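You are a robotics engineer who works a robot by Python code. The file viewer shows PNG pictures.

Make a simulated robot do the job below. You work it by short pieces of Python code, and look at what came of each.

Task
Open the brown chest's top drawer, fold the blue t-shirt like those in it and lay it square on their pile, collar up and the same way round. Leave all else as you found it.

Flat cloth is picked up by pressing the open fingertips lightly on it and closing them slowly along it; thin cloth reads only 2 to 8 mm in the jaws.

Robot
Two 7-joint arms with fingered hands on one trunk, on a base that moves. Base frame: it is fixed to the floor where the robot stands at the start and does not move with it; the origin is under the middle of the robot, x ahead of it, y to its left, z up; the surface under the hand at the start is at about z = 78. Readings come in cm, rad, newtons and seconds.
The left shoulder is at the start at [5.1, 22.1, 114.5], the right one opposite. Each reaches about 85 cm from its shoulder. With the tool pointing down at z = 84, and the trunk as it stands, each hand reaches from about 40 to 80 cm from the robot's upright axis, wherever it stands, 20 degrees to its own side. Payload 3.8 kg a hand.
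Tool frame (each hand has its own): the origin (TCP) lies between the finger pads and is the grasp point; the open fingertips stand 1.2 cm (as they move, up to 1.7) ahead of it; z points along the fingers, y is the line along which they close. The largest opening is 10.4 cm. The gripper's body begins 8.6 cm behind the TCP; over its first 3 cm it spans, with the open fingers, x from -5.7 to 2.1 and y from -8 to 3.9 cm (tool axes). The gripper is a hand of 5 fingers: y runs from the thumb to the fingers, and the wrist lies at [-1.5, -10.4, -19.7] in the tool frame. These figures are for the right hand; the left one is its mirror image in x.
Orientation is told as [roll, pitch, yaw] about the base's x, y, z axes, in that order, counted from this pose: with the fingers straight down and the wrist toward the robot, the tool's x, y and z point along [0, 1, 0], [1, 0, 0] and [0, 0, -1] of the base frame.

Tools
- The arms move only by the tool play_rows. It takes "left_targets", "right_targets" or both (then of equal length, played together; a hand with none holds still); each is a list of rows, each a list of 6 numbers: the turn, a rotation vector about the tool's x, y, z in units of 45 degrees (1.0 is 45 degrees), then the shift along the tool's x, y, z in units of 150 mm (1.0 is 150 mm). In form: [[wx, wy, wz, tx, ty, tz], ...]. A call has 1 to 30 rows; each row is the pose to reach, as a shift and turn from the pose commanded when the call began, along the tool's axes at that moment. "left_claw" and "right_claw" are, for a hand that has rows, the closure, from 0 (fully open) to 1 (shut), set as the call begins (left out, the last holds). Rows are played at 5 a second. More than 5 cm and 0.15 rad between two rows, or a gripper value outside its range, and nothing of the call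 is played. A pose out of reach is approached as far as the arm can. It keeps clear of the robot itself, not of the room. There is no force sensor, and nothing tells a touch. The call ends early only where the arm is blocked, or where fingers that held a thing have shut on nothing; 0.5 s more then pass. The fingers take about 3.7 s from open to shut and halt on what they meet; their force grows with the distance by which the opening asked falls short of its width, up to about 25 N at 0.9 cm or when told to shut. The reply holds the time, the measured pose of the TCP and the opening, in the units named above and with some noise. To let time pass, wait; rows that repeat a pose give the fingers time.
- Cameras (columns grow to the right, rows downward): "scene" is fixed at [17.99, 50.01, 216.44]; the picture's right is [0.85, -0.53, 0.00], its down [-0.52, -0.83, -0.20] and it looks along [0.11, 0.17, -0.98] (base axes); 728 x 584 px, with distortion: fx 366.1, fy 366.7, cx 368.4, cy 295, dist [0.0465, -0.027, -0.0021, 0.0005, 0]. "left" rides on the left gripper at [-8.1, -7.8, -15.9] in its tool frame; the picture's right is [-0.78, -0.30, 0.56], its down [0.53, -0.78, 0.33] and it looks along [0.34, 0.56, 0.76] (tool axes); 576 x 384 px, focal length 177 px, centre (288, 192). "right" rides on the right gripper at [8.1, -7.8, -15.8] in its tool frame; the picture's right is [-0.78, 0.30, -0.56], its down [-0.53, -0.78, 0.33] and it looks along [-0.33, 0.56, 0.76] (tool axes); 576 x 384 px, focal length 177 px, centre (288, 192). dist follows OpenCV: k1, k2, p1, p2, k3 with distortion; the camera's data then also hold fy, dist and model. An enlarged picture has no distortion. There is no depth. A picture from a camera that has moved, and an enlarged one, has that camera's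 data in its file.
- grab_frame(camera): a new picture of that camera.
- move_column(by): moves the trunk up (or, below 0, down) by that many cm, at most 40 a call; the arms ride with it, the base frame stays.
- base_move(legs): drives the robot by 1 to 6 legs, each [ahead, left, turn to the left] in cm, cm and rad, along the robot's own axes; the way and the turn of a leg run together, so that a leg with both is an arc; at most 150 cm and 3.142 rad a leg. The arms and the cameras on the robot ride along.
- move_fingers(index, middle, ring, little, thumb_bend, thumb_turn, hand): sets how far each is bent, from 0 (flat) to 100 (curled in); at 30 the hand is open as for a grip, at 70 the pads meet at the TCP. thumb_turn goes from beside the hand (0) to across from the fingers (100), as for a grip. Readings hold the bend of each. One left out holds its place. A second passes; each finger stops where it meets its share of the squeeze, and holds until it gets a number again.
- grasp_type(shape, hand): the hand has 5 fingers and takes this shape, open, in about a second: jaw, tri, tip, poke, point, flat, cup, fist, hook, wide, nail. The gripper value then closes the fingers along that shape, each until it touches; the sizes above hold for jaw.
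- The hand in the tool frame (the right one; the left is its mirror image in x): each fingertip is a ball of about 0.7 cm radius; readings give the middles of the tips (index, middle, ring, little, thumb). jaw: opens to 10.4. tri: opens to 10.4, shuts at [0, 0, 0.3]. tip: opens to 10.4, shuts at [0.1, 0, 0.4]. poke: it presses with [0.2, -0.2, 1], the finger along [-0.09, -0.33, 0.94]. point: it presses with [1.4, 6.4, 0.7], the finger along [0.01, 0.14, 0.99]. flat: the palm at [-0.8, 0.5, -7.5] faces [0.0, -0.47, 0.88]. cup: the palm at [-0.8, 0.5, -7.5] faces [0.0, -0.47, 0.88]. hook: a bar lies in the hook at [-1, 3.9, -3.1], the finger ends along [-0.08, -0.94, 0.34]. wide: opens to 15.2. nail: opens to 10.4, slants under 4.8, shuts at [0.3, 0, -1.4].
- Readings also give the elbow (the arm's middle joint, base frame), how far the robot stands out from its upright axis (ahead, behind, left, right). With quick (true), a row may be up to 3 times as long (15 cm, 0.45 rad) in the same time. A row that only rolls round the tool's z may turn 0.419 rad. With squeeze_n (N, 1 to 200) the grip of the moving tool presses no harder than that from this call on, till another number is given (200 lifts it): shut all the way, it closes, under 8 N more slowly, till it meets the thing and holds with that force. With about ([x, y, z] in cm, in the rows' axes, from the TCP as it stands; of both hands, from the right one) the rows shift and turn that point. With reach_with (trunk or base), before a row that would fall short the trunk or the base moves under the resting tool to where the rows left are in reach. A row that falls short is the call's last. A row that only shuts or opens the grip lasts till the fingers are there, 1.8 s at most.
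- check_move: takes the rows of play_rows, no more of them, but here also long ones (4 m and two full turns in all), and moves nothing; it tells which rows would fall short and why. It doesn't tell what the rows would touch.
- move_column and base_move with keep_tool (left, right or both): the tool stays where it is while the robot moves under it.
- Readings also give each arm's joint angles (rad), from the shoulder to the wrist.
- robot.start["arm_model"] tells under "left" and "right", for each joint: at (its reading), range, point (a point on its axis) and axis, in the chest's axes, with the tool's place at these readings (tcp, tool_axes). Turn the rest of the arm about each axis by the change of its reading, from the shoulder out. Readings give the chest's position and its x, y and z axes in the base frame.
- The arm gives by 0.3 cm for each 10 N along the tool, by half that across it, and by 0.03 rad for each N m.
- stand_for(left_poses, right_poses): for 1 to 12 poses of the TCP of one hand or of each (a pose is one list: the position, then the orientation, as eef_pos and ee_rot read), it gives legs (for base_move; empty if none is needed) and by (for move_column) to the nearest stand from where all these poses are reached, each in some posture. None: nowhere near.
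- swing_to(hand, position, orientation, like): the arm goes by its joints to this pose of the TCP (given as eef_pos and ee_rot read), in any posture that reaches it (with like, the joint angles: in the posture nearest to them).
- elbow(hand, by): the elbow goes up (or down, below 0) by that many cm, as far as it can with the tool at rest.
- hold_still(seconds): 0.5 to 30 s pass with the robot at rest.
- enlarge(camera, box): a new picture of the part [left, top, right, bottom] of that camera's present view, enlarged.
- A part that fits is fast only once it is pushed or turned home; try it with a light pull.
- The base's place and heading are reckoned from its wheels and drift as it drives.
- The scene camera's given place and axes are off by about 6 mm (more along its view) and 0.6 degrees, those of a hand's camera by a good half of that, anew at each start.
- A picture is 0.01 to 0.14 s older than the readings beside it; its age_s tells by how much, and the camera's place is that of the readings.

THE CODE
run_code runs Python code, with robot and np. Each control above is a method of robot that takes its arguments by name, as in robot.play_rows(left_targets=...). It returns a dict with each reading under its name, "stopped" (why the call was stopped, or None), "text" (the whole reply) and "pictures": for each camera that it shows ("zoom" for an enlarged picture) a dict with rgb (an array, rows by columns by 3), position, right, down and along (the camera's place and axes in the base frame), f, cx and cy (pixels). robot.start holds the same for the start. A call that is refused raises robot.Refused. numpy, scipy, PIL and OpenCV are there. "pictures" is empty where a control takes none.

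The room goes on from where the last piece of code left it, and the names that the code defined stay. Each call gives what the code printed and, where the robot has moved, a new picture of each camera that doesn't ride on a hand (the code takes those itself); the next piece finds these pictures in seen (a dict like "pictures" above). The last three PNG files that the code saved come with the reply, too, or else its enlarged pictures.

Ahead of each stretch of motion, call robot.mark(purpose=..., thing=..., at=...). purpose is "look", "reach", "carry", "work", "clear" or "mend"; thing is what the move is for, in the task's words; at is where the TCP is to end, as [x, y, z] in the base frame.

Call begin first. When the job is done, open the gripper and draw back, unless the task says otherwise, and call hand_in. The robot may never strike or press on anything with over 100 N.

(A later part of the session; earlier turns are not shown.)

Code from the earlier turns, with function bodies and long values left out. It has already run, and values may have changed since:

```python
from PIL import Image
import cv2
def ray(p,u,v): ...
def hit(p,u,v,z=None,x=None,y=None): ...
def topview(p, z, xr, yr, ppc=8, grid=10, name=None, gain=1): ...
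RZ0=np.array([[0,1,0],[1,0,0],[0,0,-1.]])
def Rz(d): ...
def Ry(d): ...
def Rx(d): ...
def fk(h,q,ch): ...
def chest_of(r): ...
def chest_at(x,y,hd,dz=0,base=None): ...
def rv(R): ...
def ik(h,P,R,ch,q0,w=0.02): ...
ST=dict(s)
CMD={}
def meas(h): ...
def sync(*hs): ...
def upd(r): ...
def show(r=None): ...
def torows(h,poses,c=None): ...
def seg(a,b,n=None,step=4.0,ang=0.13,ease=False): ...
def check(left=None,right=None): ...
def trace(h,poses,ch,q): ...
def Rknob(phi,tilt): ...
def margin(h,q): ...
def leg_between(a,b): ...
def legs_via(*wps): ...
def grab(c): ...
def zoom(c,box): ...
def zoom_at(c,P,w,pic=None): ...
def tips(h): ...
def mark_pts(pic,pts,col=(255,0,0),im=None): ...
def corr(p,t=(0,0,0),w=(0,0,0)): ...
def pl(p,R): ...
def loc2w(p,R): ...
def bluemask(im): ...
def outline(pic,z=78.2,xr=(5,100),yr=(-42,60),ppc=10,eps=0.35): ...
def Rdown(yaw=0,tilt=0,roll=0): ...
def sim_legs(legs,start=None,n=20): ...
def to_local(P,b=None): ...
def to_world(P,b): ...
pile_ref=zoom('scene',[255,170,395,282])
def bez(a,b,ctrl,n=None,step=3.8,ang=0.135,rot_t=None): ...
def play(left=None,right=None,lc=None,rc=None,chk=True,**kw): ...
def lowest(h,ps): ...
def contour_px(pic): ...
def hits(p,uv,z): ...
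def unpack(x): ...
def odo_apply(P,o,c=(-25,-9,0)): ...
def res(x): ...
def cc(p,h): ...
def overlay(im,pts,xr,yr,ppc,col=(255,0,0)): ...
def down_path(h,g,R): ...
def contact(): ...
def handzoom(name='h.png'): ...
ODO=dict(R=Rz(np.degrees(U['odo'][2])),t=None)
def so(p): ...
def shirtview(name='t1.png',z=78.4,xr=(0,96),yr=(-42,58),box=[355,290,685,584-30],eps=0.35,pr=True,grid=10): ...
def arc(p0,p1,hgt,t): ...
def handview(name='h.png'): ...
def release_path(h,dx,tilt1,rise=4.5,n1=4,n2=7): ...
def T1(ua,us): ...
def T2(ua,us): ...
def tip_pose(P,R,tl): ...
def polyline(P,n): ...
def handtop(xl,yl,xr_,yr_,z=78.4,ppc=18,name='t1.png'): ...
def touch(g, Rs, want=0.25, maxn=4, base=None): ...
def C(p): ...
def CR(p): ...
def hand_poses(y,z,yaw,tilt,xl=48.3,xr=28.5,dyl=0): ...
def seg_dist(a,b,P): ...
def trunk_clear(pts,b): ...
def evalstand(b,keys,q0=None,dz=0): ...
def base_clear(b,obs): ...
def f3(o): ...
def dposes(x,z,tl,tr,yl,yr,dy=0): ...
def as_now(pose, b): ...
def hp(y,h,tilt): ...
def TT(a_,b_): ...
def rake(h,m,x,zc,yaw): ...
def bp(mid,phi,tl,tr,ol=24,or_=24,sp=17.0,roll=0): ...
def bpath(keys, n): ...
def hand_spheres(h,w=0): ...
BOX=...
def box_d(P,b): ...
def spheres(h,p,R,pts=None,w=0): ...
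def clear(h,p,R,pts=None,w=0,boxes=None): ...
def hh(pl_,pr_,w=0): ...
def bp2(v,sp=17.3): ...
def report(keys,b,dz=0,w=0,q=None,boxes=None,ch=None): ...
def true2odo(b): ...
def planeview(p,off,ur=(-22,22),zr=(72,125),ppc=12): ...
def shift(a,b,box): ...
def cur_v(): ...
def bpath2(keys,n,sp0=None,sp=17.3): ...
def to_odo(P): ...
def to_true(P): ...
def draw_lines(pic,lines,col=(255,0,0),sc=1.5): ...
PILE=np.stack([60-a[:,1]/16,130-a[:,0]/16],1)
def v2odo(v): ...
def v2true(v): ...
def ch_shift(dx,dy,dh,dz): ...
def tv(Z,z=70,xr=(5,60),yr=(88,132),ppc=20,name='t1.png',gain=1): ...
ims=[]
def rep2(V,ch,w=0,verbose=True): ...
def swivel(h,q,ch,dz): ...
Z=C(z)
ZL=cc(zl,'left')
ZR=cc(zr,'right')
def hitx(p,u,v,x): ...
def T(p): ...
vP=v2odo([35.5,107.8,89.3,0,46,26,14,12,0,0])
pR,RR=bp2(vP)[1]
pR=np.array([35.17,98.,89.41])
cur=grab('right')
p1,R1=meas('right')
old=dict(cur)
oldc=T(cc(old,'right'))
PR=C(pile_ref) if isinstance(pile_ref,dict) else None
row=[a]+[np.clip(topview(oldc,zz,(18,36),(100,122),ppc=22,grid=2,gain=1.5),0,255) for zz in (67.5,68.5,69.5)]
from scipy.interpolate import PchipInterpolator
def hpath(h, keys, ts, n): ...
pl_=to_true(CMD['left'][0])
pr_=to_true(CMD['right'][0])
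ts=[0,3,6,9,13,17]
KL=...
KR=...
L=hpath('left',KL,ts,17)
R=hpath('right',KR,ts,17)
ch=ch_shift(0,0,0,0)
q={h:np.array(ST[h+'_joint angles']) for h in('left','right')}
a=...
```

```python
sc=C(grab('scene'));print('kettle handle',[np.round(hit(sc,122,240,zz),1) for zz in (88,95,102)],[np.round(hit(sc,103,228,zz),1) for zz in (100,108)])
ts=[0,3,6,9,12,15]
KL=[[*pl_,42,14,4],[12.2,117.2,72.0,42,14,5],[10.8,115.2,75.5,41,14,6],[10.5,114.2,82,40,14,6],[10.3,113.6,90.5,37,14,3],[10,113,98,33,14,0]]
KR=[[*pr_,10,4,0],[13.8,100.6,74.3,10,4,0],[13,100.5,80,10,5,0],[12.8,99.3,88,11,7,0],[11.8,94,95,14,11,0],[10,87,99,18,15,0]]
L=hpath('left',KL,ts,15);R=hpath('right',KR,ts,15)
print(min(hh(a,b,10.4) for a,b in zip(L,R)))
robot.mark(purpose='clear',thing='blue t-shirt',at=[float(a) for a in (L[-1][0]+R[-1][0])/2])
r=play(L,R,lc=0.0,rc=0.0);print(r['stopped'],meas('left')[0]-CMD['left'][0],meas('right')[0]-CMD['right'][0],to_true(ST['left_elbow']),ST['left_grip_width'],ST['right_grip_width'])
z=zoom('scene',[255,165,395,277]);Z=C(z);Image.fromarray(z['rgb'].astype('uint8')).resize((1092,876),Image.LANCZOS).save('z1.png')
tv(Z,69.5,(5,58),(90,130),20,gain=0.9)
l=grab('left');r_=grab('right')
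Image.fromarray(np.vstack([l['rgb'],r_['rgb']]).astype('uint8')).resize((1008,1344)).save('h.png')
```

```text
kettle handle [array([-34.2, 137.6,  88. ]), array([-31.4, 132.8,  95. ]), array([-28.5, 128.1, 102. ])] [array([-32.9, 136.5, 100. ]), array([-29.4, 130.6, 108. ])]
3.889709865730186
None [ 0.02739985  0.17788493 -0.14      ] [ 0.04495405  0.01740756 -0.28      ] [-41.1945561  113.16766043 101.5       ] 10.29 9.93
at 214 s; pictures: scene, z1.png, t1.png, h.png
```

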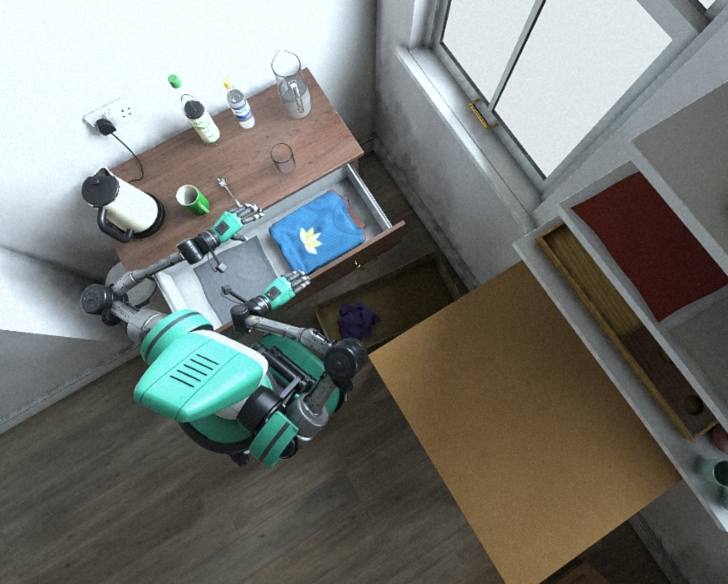

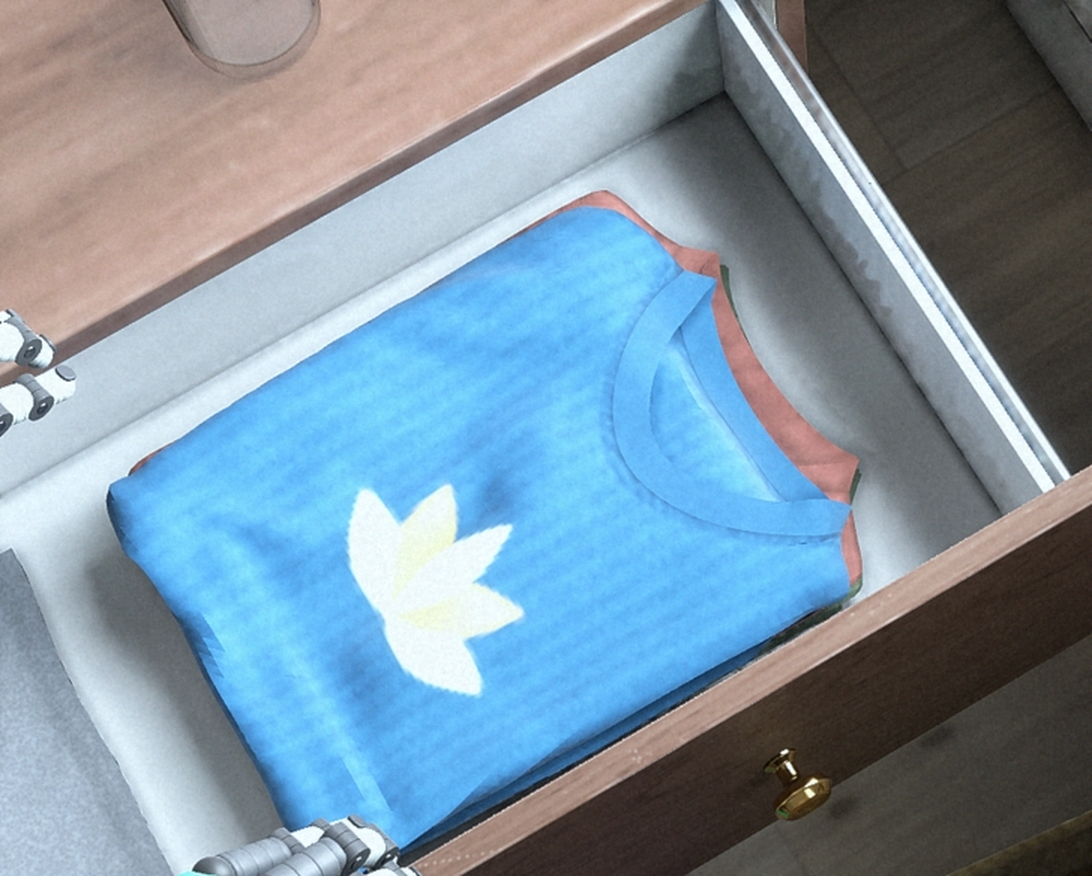

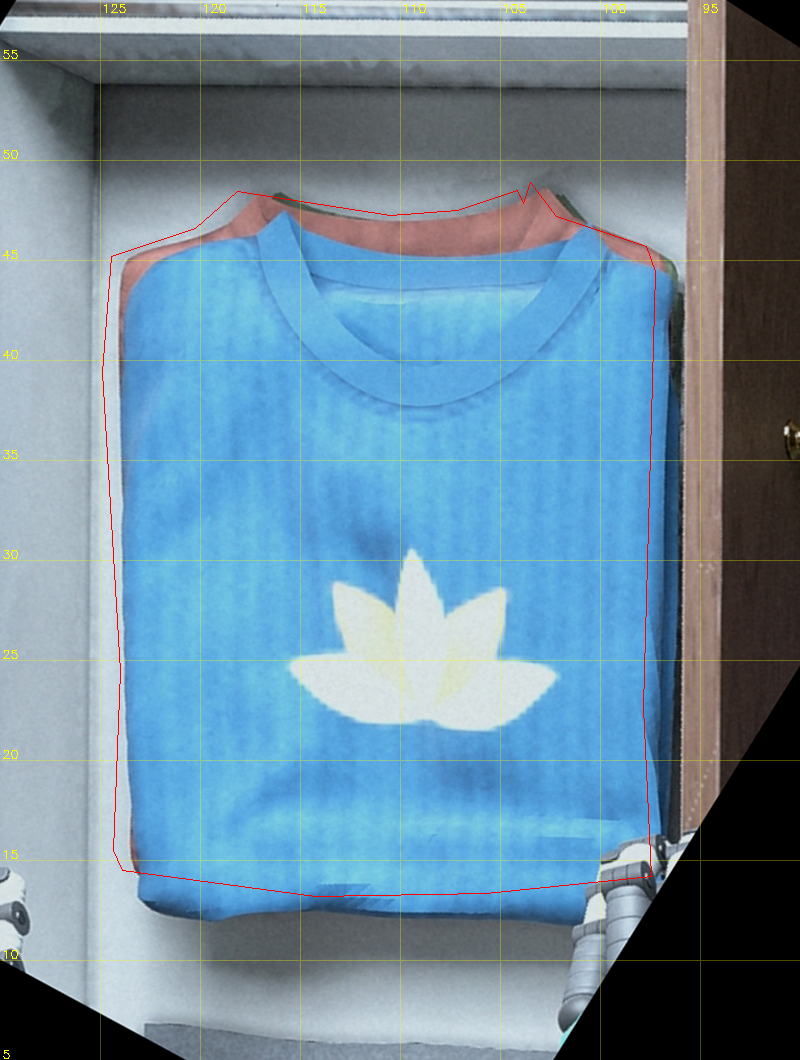

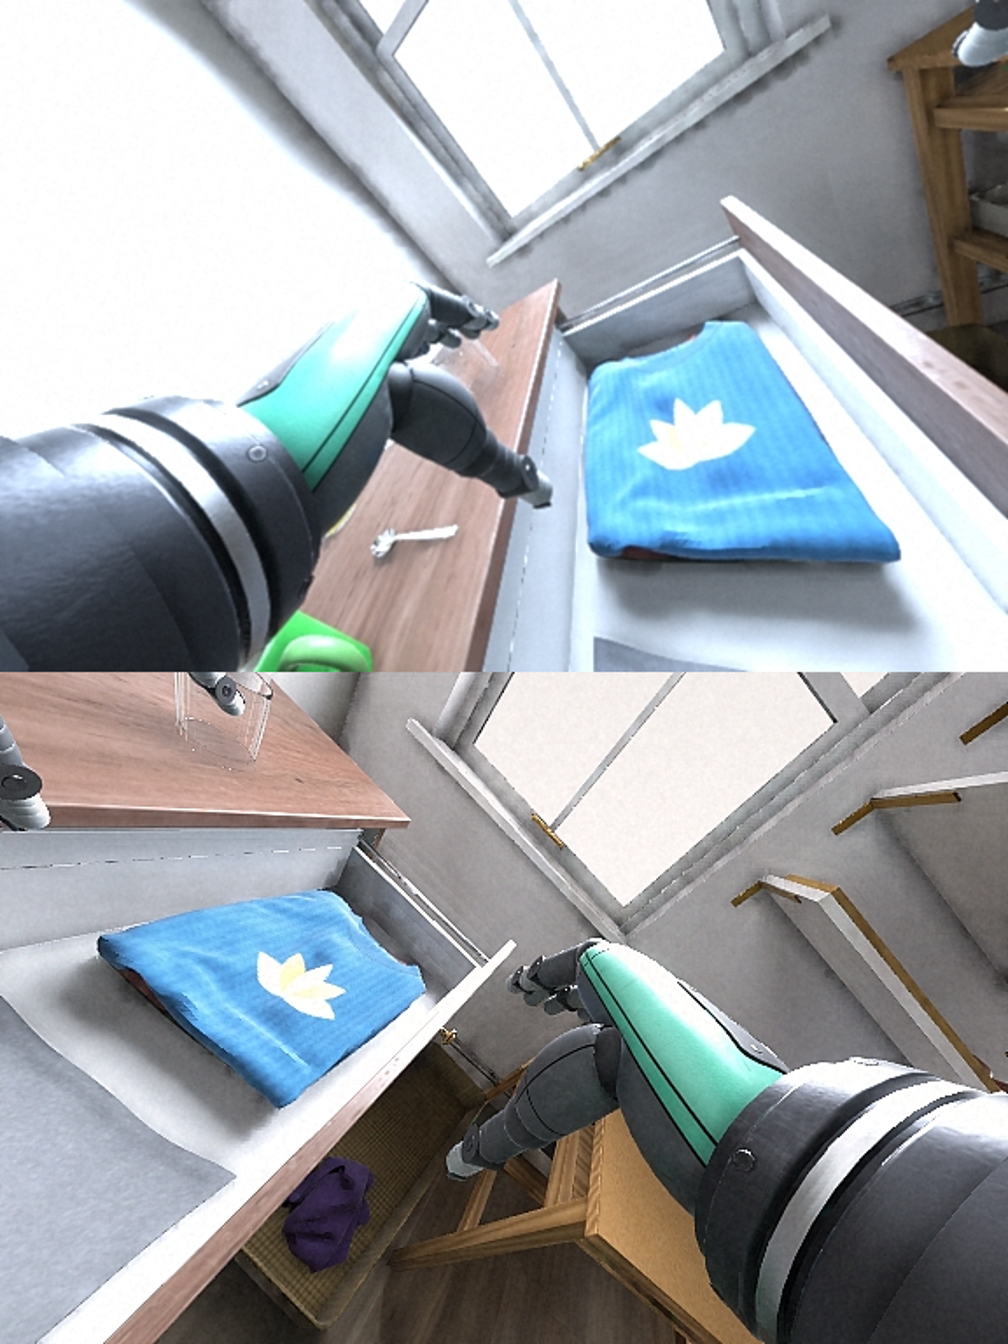

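```python
im=topview(Z,69.5,(5,58),(90,130),ppc=20,grid=0).astype(int)
m=((im[...,2]-im[...,0])>55).astype('uint8');m=cv2.morphologyEx(m,cv2.MORPH_OPEN,np.ones((7,7)))
c=max(cv2.findContours(m,cv2.RETR_EXTERNAL,cv2.CHAIN_APPROX_NONE)[0],key=cv2.contourArea)[:,0]
B=np.c_[58-c[:,1]/20,130-c[:,0]/20].astype('float32')
print('blue',cv2.minAreaRect(B));print('pile',cv2.minAreaRect(PILE.astype('float32')))
s0=robot.start['pictures']['scene']['rgb'].astype('uint8');s1=grab('scene')['rgb'].astype('uint8')
Image.fromarray(np.hstack([s0,s1])).save('cmp.png')
g0,g1=[cv2.GaussianBlur(s.astype('float32').mean(2),(0,0),0.8) for s in(s0,s1)]
for nm,(x0,y0,x1,y1) in dict(kettle=(78,165,168,240),mug=(172,180,215,220),spoon=(212,172,238,200),bottle1=(165,70,225,148),bottle2=(218,75,260,132),jug=(268,48,315,122),glass=(266,138,300,177),basket=(380,255,465,300)).items():
    (dx,dy),rr=cv2.phaseCorrelate(np.ascontiguousarray(g0[y0:y1,x0:x1]),np.ascontiguousarray(g1[y0:y1,x0:x1]));print(nm,round(dx,2),round(dy,2),round(rr,2))
zz=zoom('scene',[200,290,380,434]);Image.fromarray(zz['rgb'].astype('uint8')).save('b.png')
```

```text
blue ((29.611379623413086, 110.1006088256836), (27.938335418701172, 35.38245391845703), 89.5171890258789)
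pile ((31.001638412475586, 110.9033203125), (35.52677536010742, 27.69594955444336), 0.83637535572052)
kettle -0.01 0.47 1.02
mug 0.46 -0.01 1.01
spoon 0.42 0.03 1.02
bottle1 -0.06 0.01 0.99
bottle2 0.54 -0.01 0.99
jug -0.02 0.45 1.0
glass 0.03 -0.2 0.93
basket 0.04 0.36 0.79
at 214 s; pictures: cmp.png, b.png
```

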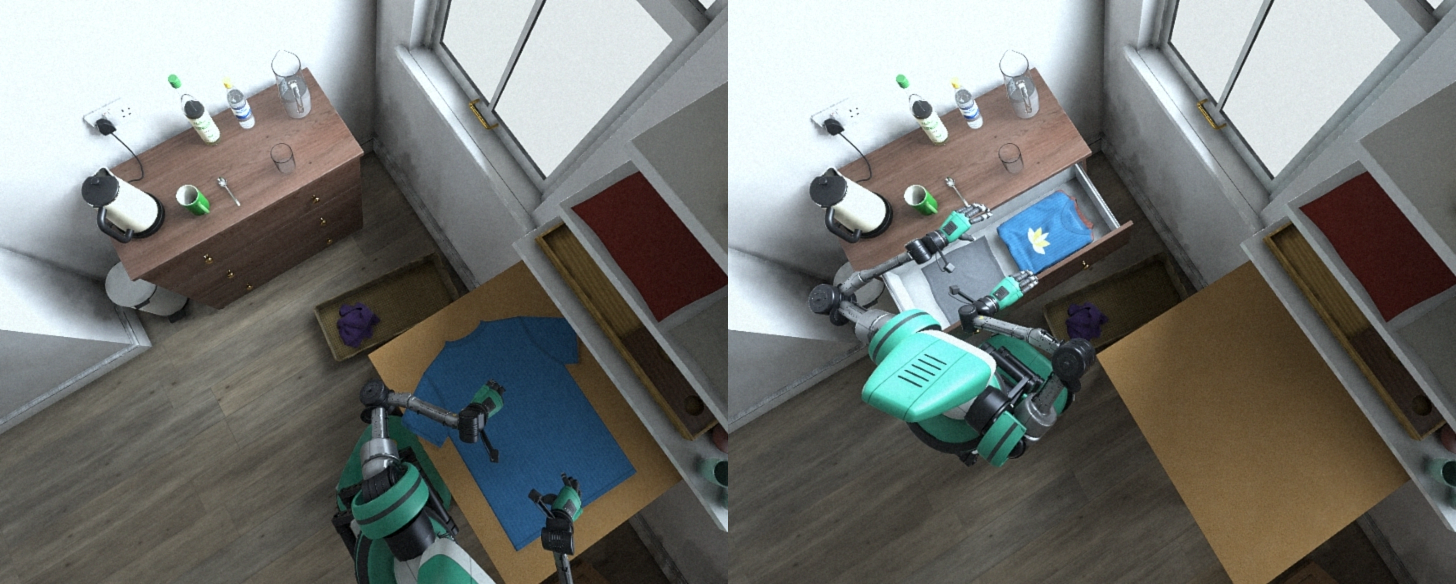

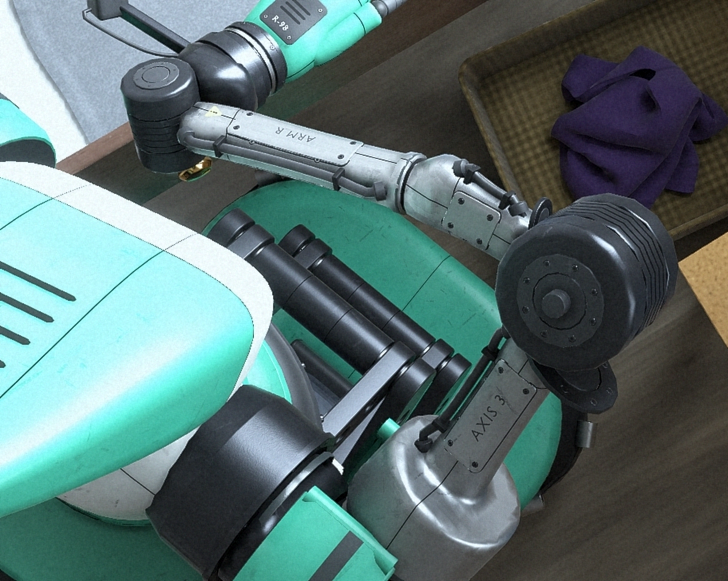

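Request:
hand_in()

```text
Handed in.
```

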